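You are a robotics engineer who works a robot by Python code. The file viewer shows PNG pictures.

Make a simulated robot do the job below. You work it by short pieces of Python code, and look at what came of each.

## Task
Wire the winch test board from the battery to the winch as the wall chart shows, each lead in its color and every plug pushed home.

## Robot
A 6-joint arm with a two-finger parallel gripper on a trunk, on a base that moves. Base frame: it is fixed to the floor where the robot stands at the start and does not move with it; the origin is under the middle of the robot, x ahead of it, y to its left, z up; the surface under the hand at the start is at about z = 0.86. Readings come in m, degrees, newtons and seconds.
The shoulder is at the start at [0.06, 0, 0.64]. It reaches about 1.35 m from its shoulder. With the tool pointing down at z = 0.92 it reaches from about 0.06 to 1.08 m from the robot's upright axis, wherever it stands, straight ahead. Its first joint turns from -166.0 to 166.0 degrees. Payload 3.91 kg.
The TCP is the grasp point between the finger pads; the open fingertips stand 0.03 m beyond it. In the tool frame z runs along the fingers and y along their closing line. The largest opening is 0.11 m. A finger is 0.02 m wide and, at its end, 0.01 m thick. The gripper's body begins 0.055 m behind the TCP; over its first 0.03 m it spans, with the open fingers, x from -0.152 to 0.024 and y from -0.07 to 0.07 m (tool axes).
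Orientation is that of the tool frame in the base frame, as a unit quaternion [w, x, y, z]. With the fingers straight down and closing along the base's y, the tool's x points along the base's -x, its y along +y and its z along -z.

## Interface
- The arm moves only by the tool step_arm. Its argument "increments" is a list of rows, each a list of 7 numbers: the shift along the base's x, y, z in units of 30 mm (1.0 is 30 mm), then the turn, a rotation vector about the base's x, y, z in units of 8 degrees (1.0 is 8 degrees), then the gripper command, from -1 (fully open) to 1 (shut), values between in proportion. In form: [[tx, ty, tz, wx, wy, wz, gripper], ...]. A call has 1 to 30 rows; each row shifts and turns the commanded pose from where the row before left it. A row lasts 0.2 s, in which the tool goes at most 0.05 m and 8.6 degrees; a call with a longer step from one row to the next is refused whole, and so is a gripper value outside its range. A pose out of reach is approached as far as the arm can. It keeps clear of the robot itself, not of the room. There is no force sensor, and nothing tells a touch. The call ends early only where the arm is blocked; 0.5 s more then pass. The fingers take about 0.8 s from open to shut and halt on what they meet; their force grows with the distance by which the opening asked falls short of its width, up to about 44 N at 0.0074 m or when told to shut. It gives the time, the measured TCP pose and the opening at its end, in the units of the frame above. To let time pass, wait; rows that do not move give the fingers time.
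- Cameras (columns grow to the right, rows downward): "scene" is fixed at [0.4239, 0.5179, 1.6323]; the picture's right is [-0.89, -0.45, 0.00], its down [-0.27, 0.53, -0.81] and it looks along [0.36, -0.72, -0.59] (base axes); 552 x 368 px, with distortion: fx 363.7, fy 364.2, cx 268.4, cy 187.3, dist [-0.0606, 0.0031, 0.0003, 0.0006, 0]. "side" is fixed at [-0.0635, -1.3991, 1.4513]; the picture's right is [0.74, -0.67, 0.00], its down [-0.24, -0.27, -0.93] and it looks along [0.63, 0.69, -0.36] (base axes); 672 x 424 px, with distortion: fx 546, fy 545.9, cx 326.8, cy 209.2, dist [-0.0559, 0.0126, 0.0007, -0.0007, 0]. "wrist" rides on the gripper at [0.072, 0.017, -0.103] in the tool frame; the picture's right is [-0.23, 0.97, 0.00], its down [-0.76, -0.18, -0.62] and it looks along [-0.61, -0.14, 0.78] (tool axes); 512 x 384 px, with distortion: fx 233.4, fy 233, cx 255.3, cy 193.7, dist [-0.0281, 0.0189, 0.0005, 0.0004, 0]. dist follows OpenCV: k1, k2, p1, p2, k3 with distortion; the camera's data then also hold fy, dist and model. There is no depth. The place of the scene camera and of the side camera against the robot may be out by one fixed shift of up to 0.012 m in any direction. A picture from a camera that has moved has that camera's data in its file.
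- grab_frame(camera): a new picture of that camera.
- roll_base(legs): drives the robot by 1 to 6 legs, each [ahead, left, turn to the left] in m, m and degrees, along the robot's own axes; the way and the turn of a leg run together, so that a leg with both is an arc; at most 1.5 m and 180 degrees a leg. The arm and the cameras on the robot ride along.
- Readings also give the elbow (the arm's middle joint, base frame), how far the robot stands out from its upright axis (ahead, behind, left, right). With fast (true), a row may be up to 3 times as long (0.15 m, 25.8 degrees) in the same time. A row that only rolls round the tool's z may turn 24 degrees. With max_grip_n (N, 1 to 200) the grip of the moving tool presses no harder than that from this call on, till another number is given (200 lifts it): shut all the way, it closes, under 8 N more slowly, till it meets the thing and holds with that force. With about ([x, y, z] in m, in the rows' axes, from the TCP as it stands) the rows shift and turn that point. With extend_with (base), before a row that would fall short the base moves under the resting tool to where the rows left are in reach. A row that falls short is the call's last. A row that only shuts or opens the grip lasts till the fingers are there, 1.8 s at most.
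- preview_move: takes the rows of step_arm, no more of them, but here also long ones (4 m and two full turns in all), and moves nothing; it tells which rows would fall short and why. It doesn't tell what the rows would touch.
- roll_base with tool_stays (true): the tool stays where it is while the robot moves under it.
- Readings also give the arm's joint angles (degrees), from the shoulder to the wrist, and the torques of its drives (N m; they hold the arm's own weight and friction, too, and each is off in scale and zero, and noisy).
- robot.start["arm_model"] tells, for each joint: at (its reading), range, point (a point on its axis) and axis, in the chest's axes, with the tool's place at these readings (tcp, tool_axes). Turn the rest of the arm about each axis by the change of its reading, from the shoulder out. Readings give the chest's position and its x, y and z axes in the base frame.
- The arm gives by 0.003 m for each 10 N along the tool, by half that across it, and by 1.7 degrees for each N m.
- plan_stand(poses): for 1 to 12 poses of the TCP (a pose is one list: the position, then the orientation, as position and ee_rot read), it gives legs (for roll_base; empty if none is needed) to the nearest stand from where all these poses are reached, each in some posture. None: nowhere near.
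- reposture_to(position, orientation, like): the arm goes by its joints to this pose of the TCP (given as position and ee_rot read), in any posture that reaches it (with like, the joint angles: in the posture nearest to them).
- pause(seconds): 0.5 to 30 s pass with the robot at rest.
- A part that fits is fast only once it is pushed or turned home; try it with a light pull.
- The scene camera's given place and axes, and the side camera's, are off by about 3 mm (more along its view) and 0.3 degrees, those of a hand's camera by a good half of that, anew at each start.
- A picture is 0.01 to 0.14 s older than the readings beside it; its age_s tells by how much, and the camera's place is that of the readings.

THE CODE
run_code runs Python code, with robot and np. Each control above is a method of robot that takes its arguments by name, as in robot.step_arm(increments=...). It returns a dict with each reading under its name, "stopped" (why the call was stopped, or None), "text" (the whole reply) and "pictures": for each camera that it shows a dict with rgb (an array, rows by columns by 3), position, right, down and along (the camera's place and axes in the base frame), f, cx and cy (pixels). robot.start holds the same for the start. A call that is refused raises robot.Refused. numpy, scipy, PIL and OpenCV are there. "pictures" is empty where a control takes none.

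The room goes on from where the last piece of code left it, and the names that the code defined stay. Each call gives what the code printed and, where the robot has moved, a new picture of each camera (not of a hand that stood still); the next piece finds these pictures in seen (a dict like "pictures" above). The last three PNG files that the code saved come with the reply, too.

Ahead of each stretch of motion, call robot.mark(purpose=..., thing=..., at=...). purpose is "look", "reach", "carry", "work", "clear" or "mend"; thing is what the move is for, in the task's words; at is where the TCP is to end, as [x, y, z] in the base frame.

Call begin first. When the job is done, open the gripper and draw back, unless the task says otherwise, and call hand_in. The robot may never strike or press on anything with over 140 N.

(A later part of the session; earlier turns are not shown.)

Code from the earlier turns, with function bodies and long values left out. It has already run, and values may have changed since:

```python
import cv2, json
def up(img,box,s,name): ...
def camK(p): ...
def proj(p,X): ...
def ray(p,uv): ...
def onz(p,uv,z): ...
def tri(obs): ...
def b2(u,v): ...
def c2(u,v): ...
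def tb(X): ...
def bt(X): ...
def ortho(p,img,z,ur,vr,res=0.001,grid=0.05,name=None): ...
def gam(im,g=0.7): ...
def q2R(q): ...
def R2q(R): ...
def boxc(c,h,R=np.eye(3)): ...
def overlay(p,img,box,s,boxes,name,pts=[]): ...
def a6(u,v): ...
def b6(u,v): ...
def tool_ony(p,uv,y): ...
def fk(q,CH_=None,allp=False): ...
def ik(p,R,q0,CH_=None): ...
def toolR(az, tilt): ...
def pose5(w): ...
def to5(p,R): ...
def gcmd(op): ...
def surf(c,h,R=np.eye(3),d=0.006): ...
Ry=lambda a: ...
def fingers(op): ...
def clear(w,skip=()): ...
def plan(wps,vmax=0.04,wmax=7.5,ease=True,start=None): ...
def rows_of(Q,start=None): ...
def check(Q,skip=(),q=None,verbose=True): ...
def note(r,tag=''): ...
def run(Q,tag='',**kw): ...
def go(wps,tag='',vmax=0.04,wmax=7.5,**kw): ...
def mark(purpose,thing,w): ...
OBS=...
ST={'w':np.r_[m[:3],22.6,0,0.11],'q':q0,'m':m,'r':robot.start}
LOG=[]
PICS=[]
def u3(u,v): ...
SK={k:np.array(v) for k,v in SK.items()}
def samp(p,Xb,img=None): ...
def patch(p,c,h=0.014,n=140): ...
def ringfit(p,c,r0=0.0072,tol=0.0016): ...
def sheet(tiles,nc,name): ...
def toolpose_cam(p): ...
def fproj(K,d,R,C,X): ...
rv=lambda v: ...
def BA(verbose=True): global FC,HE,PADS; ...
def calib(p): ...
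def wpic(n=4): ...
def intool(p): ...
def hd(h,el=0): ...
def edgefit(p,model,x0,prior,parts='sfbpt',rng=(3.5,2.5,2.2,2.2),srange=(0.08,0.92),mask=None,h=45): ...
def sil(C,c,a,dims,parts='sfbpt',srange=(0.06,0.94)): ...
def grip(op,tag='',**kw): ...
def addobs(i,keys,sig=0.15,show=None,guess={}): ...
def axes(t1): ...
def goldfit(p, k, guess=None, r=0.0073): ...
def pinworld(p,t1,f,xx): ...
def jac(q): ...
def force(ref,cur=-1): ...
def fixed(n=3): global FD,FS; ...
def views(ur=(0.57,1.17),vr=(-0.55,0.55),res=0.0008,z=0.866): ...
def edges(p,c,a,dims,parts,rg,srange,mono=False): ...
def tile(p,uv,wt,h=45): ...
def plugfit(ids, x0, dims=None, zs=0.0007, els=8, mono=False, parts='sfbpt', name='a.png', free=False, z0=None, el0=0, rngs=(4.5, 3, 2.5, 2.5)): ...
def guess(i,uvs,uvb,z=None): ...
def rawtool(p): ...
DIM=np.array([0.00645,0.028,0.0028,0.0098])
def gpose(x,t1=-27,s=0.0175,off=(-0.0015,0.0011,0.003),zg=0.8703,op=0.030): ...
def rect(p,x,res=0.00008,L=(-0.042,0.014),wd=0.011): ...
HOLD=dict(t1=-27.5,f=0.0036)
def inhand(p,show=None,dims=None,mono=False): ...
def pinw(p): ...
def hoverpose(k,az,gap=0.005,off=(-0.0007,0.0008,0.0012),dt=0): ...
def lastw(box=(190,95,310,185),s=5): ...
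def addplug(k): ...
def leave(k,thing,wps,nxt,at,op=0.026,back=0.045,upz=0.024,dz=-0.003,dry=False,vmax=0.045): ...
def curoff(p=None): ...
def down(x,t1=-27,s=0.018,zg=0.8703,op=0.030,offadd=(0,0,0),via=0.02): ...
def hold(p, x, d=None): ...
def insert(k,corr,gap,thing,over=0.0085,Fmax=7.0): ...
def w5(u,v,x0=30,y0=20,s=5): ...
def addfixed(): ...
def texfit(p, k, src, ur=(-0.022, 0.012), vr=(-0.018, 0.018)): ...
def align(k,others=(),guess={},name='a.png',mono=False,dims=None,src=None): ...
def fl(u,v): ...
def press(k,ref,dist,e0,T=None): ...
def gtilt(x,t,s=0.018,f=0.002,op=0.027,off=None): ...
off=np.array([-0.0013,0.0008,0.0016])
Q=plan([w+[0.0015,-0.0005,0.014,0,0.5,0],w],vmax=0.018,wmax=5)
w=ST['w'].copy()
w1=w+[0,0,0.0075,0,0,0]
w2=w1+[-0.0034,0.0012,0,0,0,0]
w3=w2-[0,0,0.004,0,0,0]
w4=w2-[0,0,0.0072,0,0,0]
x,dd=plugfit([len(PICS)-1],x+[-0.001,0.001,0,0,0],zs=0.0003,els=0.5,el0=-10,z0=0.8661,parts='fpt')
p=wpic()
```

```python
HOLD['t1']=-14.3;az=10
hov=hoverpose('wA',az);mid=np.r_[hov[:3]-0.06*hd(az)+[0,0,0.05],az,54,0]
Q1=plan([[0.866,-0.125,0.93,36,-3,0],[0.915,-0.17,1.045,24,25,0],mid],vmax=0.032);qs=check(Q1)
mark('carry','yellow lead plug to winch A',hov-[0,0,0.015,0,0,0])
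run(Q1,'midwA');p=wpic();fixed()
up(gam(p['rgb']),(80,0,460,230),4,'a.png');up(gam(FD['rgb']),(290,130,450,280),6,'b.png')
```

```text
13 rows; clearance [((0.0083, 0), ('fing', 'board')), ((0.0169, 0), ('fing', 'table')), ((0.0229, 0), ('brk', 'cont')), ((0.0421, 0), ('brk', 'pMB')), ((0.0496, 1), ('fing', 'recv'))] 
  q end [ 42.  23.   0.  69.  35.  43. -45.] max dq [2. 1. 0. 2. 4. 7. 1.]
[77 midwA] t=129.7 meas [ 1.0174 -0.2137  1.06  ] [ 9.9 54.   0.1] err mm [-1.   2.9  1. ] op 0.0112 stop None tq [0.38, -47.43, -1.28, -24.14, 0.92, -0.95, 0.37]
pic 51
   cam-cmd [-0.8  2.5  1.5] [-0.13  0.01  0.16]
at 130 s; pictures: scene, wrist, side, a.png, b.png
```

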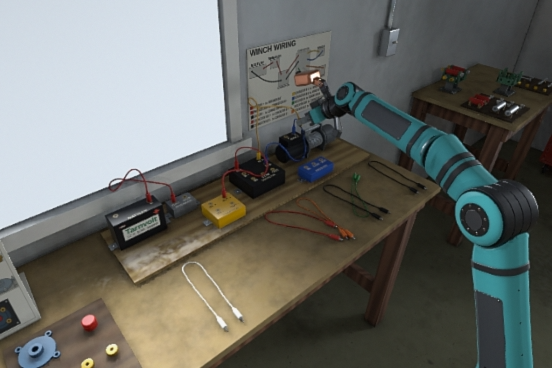

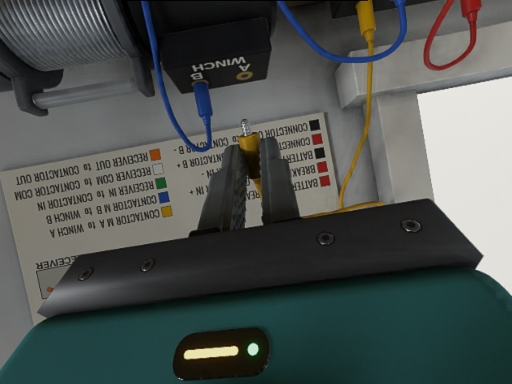

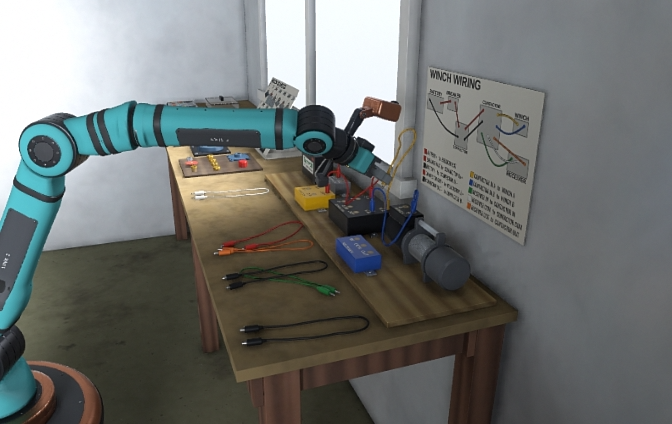

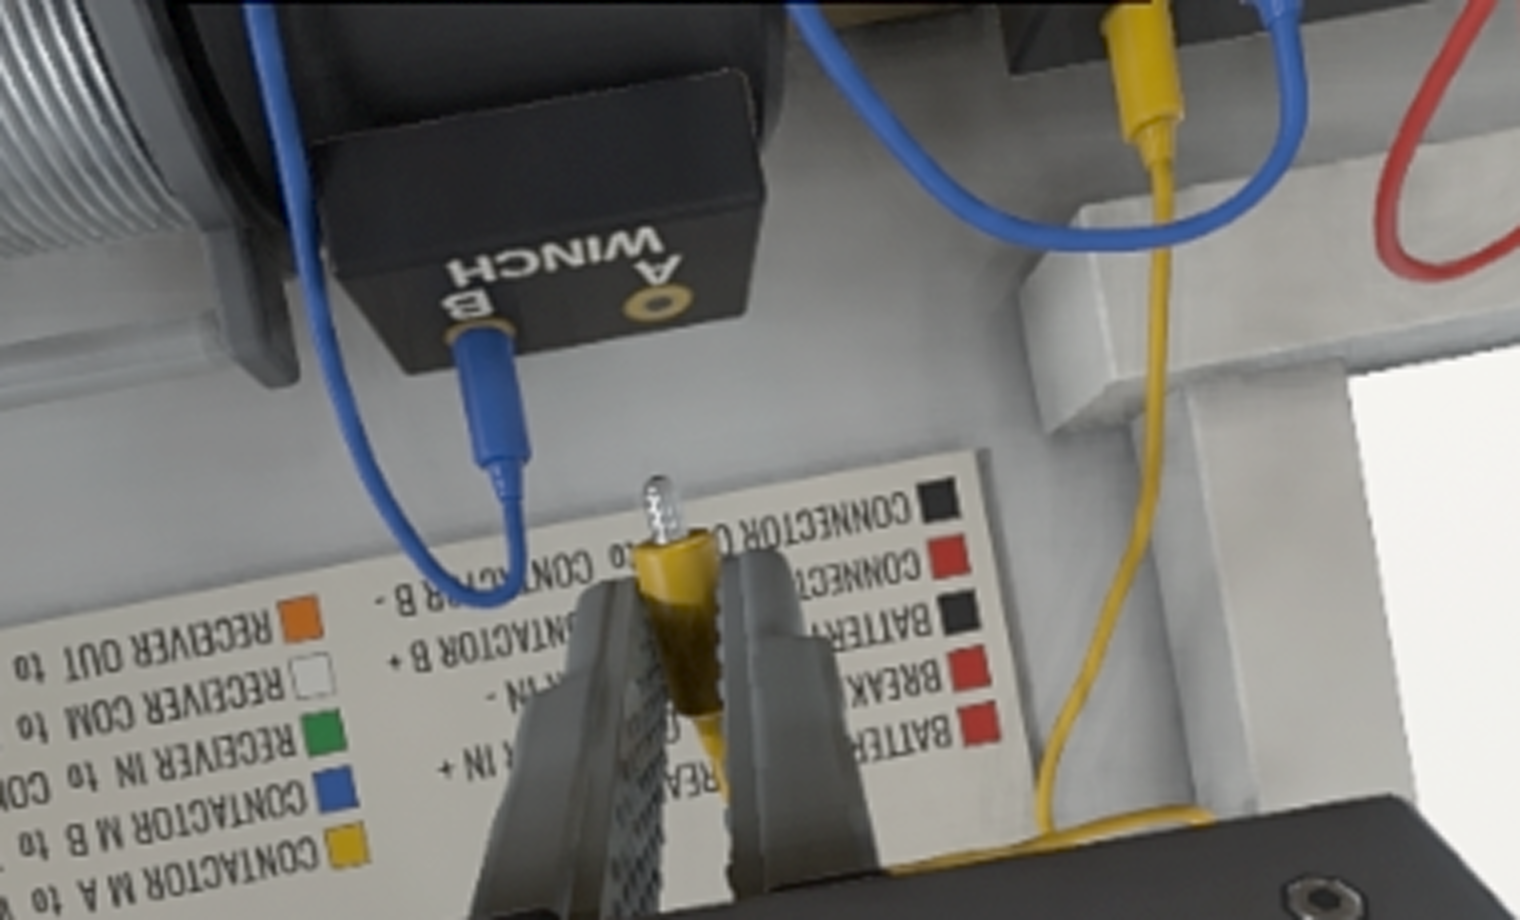

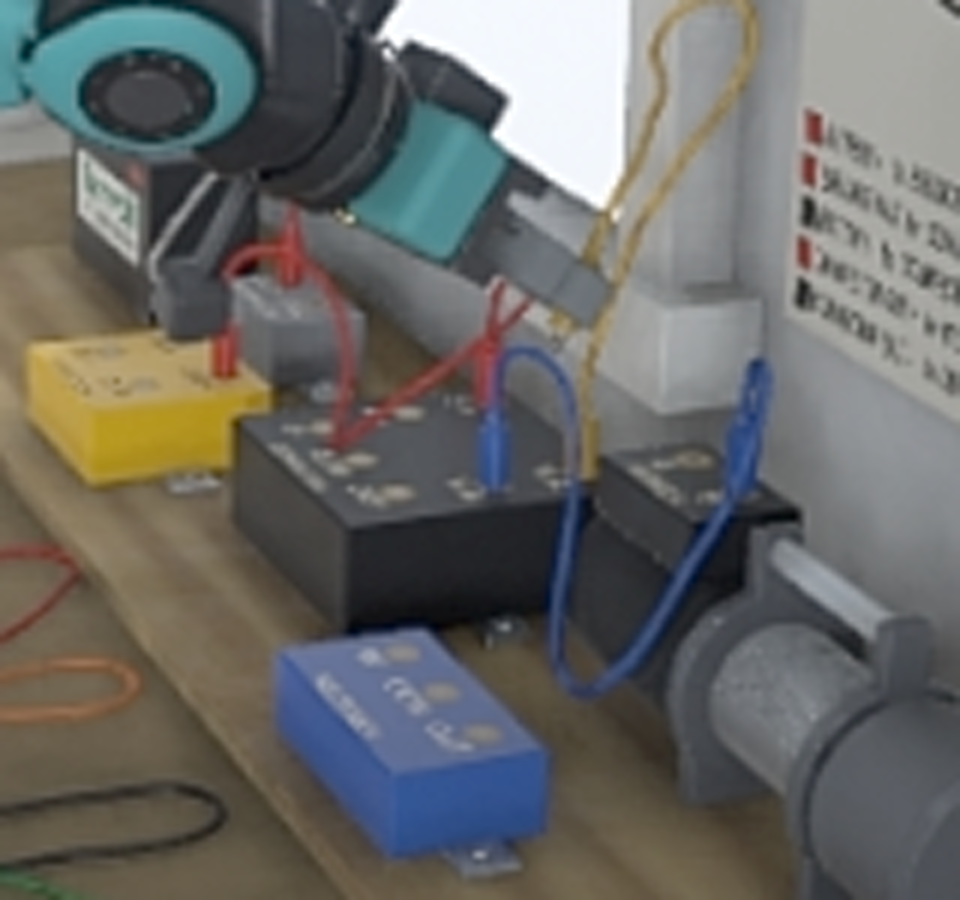

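```python
addobs(51,['wA'],show='b.png');BA(False);print(SK['wA']);inhand(PICS[51])
hov=hoverpose('wA',10,gap=0.026,off=(-0.001,0.002,0.0015))
Q=plan([hov],vmax=0.022,wmax=5);check(Q)
run(Q,'hovwA');p=wpic()
d=align('wA')
up(gam(p['rgb']),(140,30,330,165),7,'b.png')
```

```text
51 wA d mm [-1.5  0.   0. ] r 7.34 e 0.08
[ 1.0795 -0.205   0.9804]
in hand s 14.1 y -0.2
6 rows; clearance [((0.0139, 5), ('fing', 'pwB')), ((0.0389, 5), ('fing', 'wbox')), ((0.0543, 5), ('cam', 'recv')), ((0.0619, 5), ('body', 'wbox')), ((0.0657, 4), ('fing', 'winch'))] 
  q end [ 41.  26.   0.  76.  82.  28. -88.] max dq [ 0.  1.  0.  2. 11.  4. 10.]
[78 hovwA] t=131.5 meas [ 1.0771 -0.2093  1.0295] [ 9.9 75.7 -0. ] err mm [-0.7 -2.   0.8] op 0.0112 stop None tq [0.67, -49.93, -0.45, -24.61, 1.03, -0.05, 0.49]
pic 52
   cam-cmd [-0.9 -1.2  1.1] [-0.08 -0.02 -0.04]
in hand s 13.7 y -0.2
wA [236.6  72.3] [-1.6  0.6]
socket [ 1.0796 -0.2052  0.9803] tip-socket mm [-0.1 -2.4 26. ] fwd -0.5 left -2.3 axis [-0. -0. -1.]
at 132 s; pictures: scene, wrist, side, a.png, b.png
```

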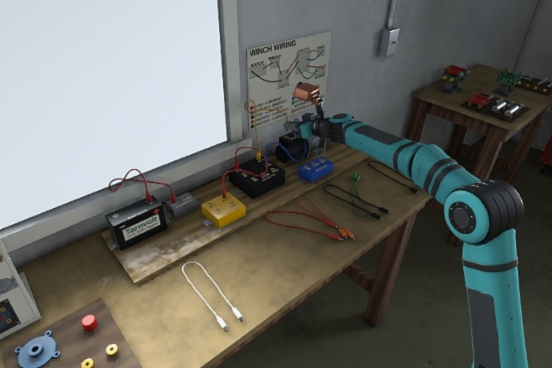

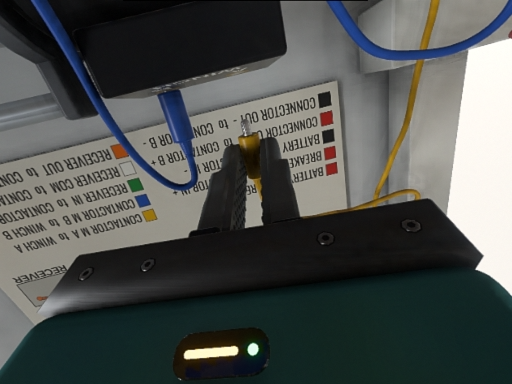

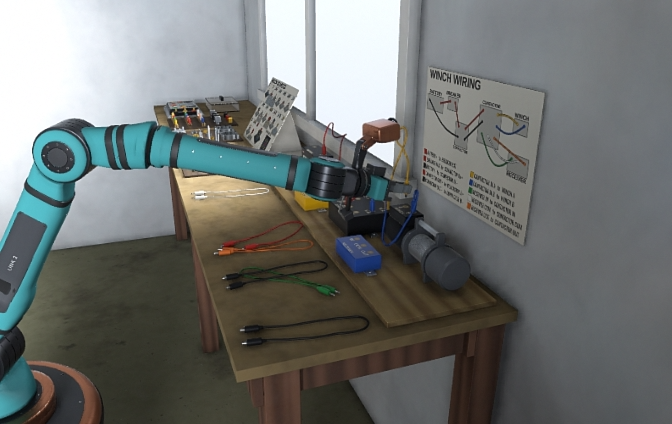

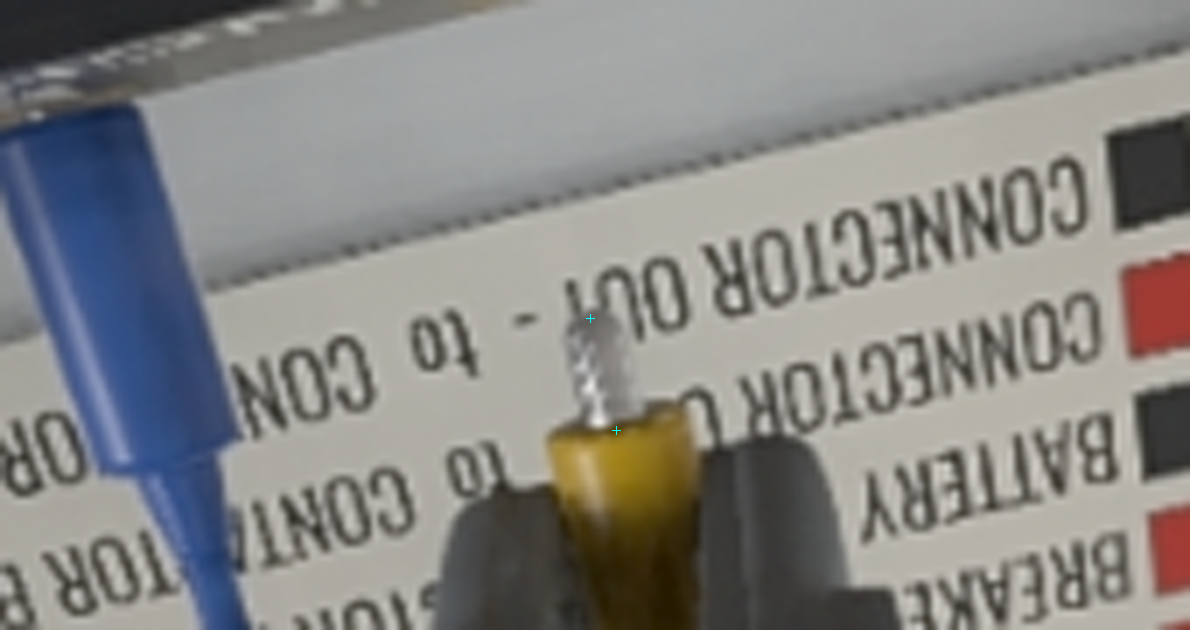

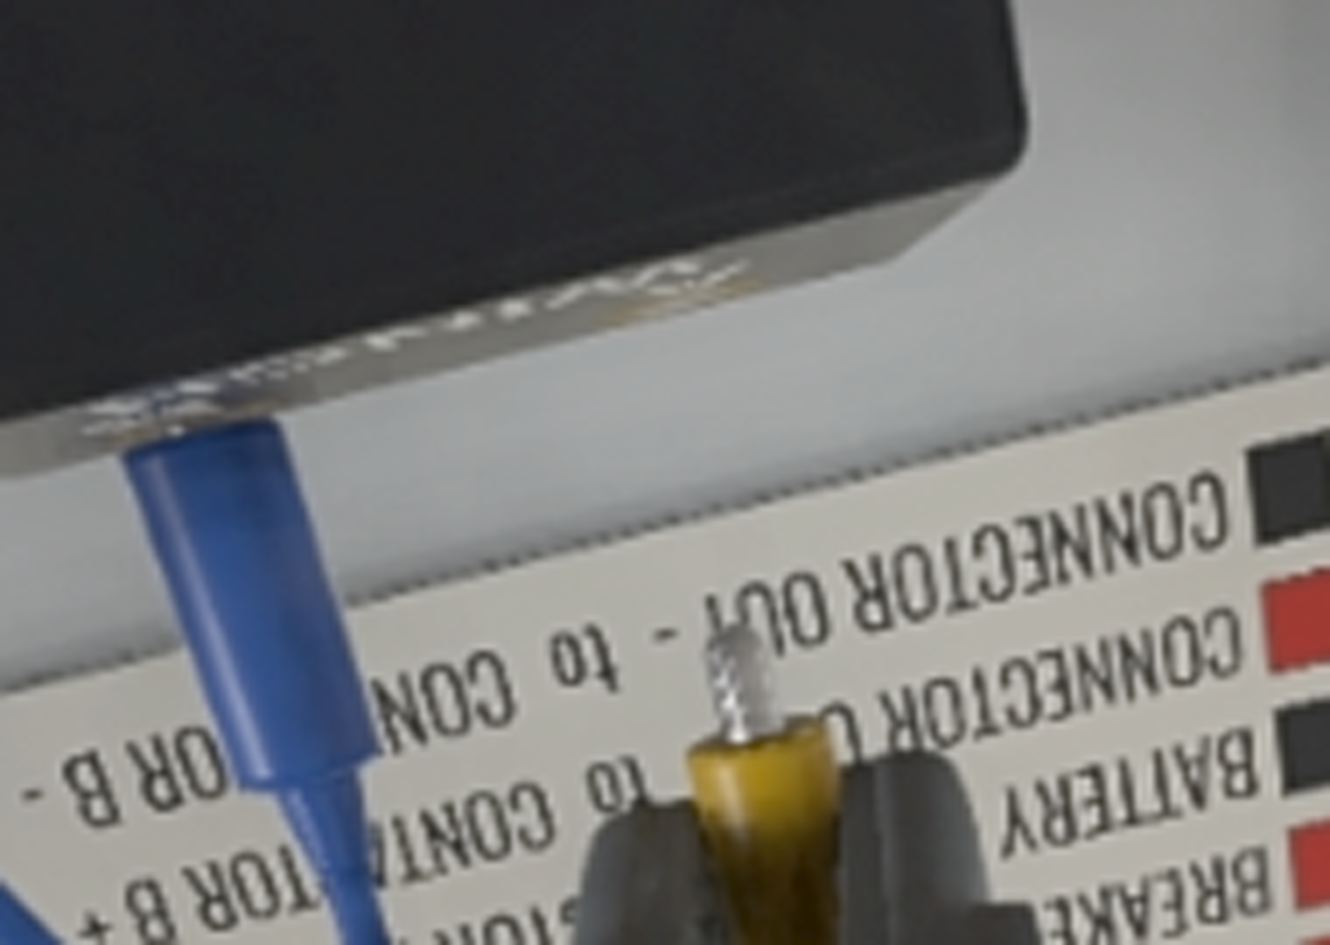

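```python
import inspect
up(gam(PICS[-1]['rgb']),(130,40,380,220),4,'a.png')
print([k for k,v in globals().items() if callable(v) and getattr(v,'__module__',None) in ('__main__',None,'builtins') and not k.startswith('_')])
print(OBS)
print({k:np.round(v,4).tolist() for k,v in SK.items()})
print(SK['wA'],SK['wB'])
for i in range(70,79): print(i,LOG[i].get('tag'),LOG[i]['w'].round(4),LOG[i]['m'].round(4) if 'm' in LOG[i] else None, np.round(LOG[i]['r']['joint angles'],2))
```

```text
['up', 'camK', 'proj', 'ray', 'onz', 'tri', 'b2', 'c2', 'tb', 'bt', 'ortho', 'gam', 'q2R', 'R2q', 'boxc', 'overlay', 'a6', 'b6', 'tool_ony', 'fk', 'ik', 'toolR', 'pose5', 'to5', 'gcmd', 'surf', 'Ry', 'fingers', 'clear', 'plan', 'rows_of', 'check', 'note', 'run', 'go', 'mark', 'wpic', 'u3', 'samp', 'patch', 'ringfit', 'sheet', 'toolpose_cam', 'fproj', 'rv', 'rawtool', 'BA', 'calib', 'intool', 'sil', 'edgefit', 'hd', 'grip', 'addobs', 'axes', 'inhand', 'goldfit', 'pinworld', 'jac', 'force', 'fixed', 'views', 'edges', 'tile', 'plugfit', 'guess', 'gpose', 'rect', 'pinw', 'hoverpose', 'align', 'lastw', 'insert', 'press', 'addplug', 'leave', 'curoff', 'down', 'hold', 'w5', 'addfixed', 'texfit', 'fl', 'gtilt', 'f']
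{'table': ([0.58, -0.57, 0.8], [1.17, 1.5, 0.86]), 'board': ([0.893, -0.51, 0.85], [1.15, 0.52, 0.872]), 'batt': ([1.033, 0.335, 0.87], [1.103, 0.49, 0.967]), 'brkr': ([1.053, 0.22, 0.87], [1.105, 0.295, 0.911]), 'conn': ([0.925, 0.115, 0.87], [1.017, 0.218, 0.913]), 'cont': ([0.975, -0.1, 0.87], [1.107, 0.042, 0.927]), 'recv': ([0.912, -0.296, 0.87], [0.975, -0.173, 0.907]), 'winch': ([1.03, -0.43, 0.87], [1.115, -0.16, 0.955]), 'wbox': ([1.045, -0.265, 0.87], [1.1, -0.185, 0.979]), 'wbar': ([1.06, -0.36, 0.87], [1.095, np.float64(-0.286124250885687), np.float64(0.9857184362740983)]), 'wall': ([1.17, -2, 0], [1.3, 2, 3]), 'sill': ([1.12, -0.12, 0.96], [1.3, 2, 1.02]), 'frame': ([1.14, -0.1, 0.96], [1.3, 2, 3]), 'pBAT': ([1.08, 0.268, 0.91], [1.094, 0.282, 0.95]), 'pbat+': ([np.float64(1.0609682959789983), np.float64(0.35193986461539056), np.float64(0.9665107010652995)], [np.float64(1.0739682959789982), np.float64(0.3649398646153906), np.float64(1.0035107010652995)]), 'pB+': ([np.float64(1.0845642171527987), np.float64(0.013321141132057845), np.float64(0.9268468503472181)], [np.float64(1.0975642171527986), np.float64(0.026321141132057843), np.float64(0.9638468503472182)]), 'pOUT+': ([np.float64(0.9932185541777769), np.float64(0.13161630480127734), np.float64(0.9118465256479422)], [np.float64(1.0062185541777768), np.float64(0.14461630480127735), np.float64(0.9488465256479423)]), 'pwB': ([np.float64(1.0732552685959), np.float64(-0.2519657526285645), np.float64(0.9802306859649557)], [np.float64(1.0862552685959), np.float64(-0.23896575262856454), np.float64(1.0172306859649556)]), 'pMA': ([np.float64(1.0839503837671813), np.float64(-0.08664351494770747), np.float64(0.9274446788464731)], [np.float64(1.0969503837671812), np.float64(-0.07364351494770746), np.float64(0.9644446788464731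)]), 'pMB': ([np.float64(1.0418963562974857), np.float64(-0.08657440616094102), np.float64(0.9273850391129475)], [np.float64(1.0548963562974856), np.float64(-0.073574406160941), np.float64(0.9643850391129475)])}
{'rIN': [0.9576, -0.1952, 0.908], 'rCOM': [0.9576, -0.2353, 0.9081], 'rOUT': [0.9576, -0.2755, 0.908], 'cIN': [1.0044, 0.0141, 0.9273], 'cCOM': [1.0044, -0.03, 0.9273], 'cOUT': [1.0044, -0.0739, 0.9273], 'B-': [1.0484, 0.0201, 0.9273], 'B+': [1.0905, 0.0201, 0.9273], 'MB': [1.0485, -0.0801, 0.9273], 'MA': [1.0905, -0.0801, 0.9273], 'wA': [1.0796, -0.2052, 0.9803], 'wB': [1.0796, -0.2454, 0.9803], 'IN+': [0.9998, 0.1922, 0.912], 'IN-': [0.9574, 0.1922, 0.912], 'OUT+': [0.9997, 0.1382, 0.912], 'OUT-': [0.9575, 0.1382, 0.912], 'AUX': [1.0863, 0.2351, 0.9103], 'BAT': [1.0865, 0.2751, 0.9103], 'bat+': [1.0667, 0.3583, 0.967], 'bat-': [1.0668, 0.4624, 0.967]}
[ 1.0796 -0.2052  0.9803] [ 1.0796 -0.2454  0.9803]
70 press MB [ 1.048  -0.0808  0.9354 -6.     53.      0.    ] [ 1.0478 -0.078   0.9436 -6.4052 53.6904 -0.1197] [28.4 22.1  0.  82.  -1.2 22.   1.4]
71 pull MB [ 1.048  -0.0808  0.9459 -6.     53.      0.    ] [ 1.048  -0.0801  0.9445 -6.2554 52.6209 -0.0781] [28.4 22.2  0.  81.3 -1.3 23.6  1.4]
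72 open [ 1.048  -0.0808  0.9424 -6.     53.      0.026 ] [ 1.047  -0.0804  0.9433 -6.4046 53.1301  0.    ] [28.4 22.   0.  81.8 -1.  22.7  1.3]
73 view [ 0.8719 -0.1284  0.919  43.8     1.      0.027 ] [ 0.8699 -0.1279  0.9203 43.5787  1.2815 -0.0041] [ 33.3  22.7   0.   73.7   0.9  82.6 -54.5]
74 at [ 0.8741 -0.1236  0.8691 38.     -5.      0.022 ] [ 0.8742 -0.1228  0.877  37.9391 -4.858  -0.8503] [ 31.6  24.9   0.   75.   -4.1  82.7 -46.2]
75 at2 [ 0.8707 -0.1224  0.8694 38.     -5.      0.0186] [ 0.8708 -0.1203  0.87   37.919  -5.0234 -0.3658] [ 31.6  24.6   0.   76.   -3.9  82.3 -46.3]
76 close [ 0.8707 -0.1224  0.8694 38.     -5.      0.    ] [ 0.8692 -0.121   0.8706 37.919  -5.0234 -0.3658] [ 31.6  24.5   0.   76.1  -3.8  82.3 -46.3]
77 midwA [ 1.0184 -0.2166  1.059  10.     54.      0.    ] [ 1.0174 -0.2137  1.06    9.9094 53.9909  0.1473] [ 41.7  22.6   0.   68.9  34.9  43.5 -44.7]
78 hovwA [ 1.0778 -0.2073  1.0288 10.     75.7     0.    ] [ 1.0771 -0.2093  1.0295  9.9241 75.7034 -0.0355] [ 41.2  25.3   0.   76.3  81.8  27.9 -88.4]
at 132 s; pictures: a.png
```

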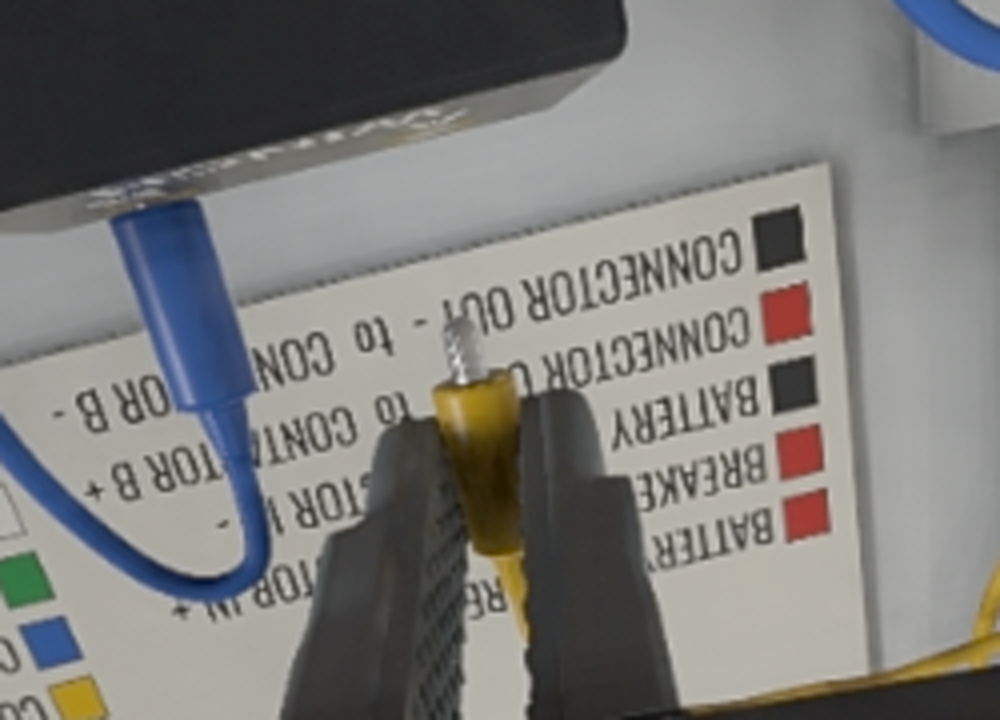

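```python
HOLD['s']=0.0145
m0=ST['m'].copy();w=ST['w'].copy()
w1=w+[0,0.0011,-0.020,0,0,0]
mark('carry','yellow plug to winch A',w1)
Q=np.array([w+[0,0.0011,-0.011,0,0,0],w1]);check(Q,skip=('wbox',))
run(Q,'hovwA2');print((ST['m']-m0).round(4))
p=wpic()
c,a=pinw(p);d=c+a*DIM[3]-SK['wA'];print((d*1e3).round(1))
overlay(p,gam(p['rgb']),(140,60,330,180),6,[],'a.png',[bt(SK['wA']),bt(SK['wB']),bt(SK['wB']+[0,0,0.028]),bt(c),bt(c+a*DIM[3])])
```

```text
2 rows; clearance [((0.0127, 1), ('fing', 'pwB')), ((0.0189, 1), ('fing', 'wbox')), ((0.0343, 1), ('cam', 'recv')), ((0.0429, 1), ('fing', 'winch'))] 
  q end [ 41.  26.   0.  78.  86.  28. -93.] max dq [0. 0. 0. 1. 2. 0. 2.]
[79 hovwA2] t=132.5 meas [ 1.077  -0.205   1.0117] [ 9.9 75.7 -0. ] err mm [-0.8  1.2  3. ] op 0.0112 stop None tq [1.59, -50.61, -0.86, -24.35, 1.05, 0.03, 0.55]
[-0.0001  0.0043 -0.0178  0.      0.      0.    ]
pic 53
   cam-cmd [-0.7  0.9  3.1] [-0.06 -0.03 -0.06]
[0.2 0.1 7.2]
at 132 s; pictures: scene, wrist, side, a.png
```

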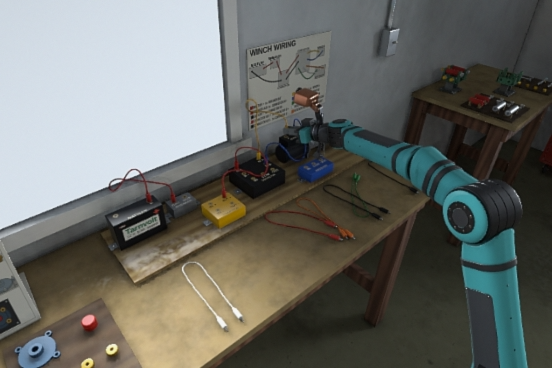

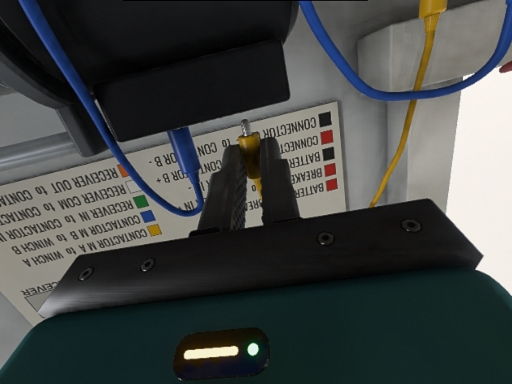

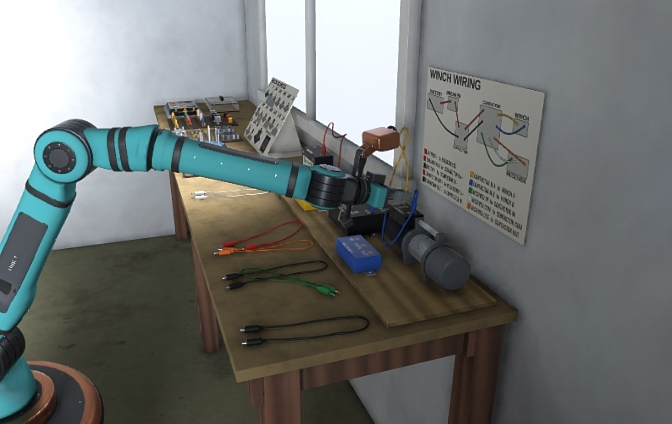

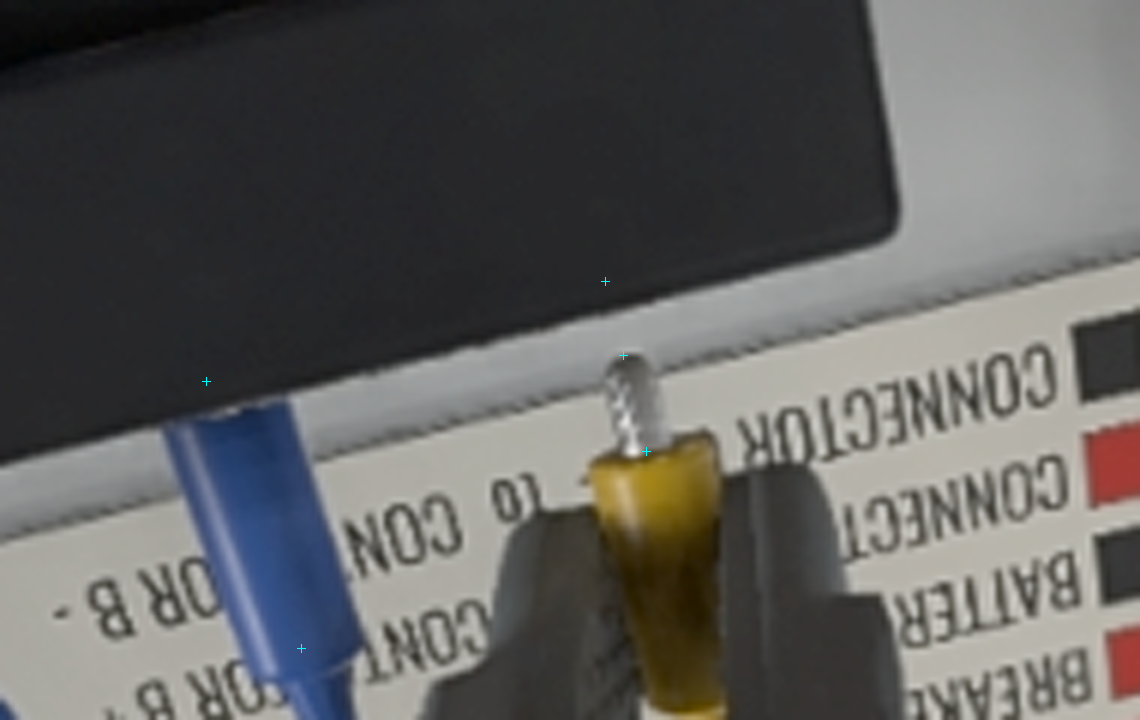

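```python
ok=insert('wA',(-0.0005,0.0),0.0072,'yellow plug into winch A');print(ok)
```

```text
[80 enter wA] t=133.5 meas [ 1.0768 -0.2056  1.0012] [ 9.9 76.2 -0.1] err mm [-0.5  0.6  4.7] op 0.0112 stop None tq [0.72, -44.87, -1.23, -17.88, 0.12, -0.01, 0.52]
   F [ 4.5 -1.6  7.5] dz 1.6
   NOT ENTERING FREELY
False
at 134 s; pictures: scene, wrist, side, a.png
```

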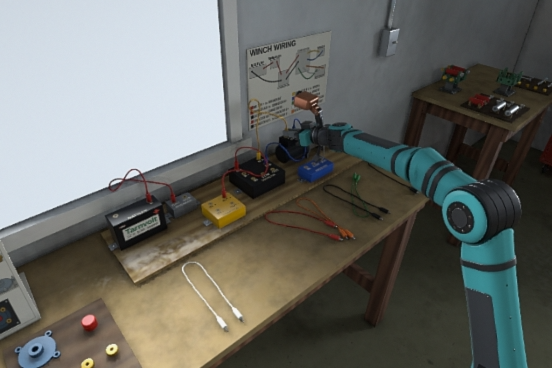

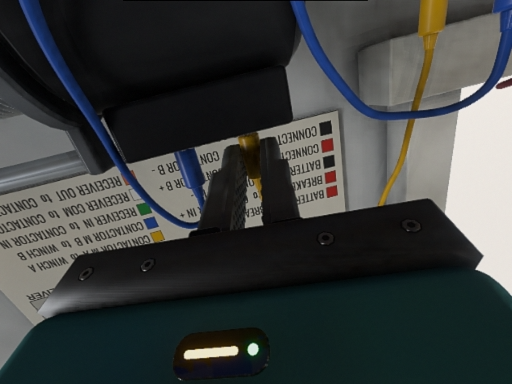

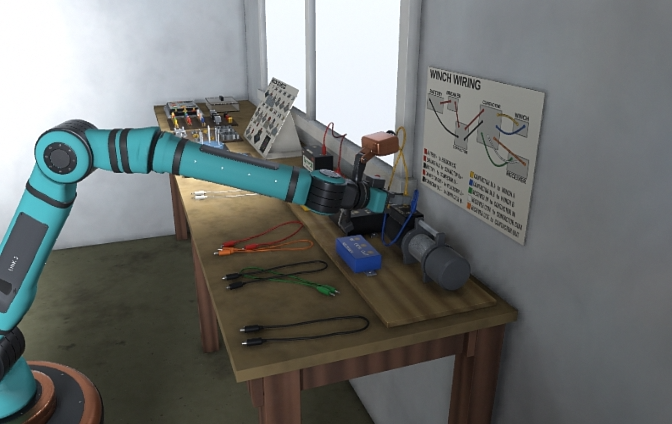

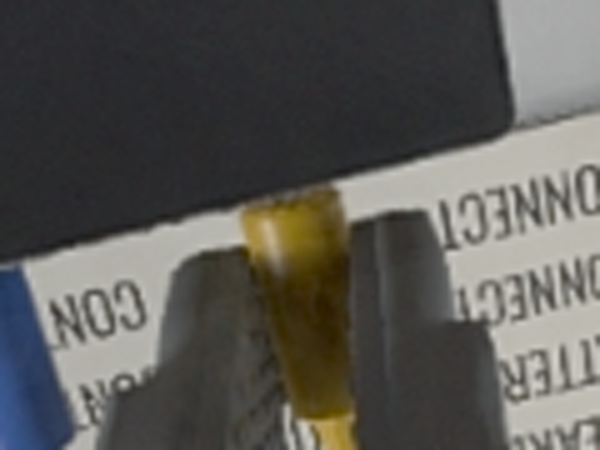

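```python
p=wpic()
a=gam(PICS[-2]['rgb'])[100:200,200:300];b=gam(PICS[-1]['rgb'])[100:200,200:300]
sheet([cv2.resize(a,None,fx=6,fy=6,interpolation=cv2.INTER_CUBIC),cv2.resize(b,None,fx=6,fy=6,interpolation=cv2.INTER_CUBIC)],2,'a.png')
c,a=pinw(p);print(((c+a*DIM[3]-SK['wA'])*1e3).round(1))
```

```text
pic 54
   cam-cmd [-0.4  0.9  4.4] [-0.08  0.5  -0.14]
[ 0.1  0.1 -3.7]
at 134 s; pictures: a.png
```

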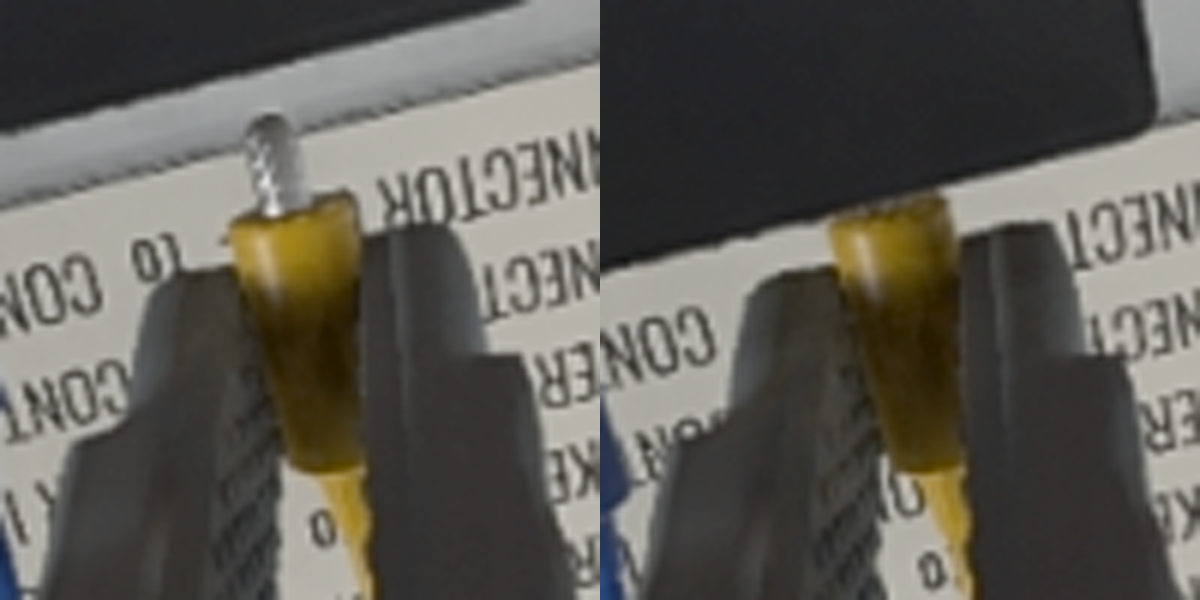

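```python
ok=press('wA',79,DIM[3]-0.005+0.0085,0.0031);print(ok)
```

```text
[81 press wA] t=134.7 meas [ 1.0763 -0.2048  0.996 ] [ 9.9 77.  -0.3] err mm [-1.   1.4 12.7] op 0.0111 stop None tq [1.21, -29.28, -0.72, -6.01, -1.85, -0.14, 0.86]
   F [ 7.9 -2.1 23.4]
   shoulder gap by pose 1.1 mm
[82 pull wA] t=135.4 meas [ 1.0779 -0.2053  0.995 ] [ 9.8 75.4  0. ] err mm [ 0.6  0.9 -2. ] op 0.0111 stop None tq [0.06, -56.08, -1.05, -26.49, 1.71, 0.49, 0.21]
   F [ 2.8 -2.  -4. ] rose -0.9 mm
True
at 135 s; pictures: scene, wrist, side, a.png
```

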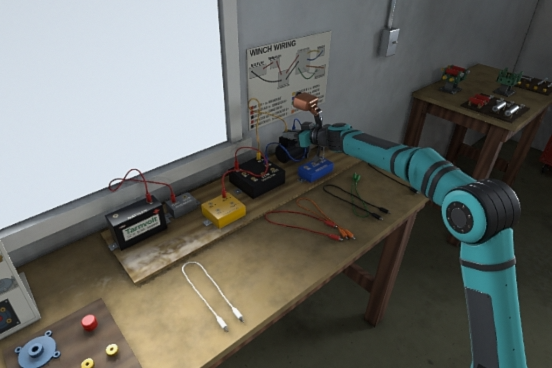

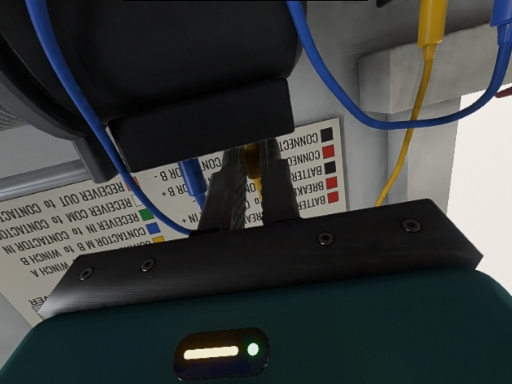

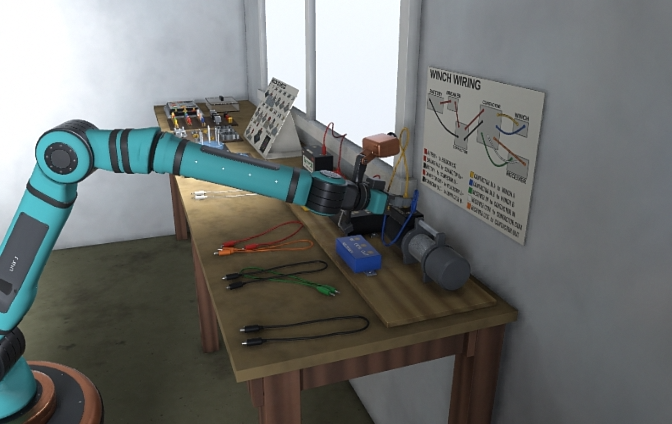

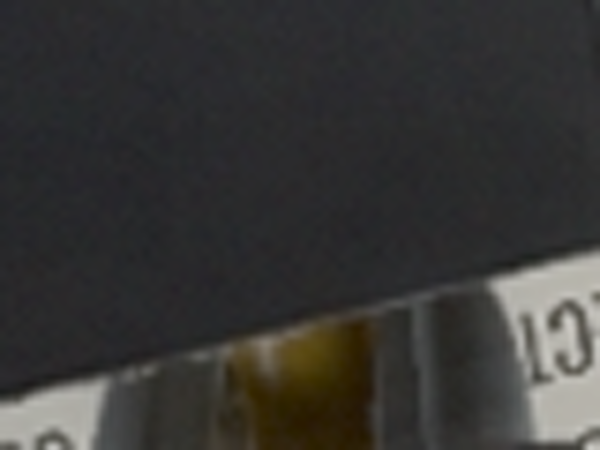

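```python
views((0.58,1.0),(-0.40,0.20),0.0005)
up(gam(FS['rgb'],.75),(250,160,410,260),7,'c.png')
```

```text
at 135 s; pictures: a.png, b.png, c.png
```

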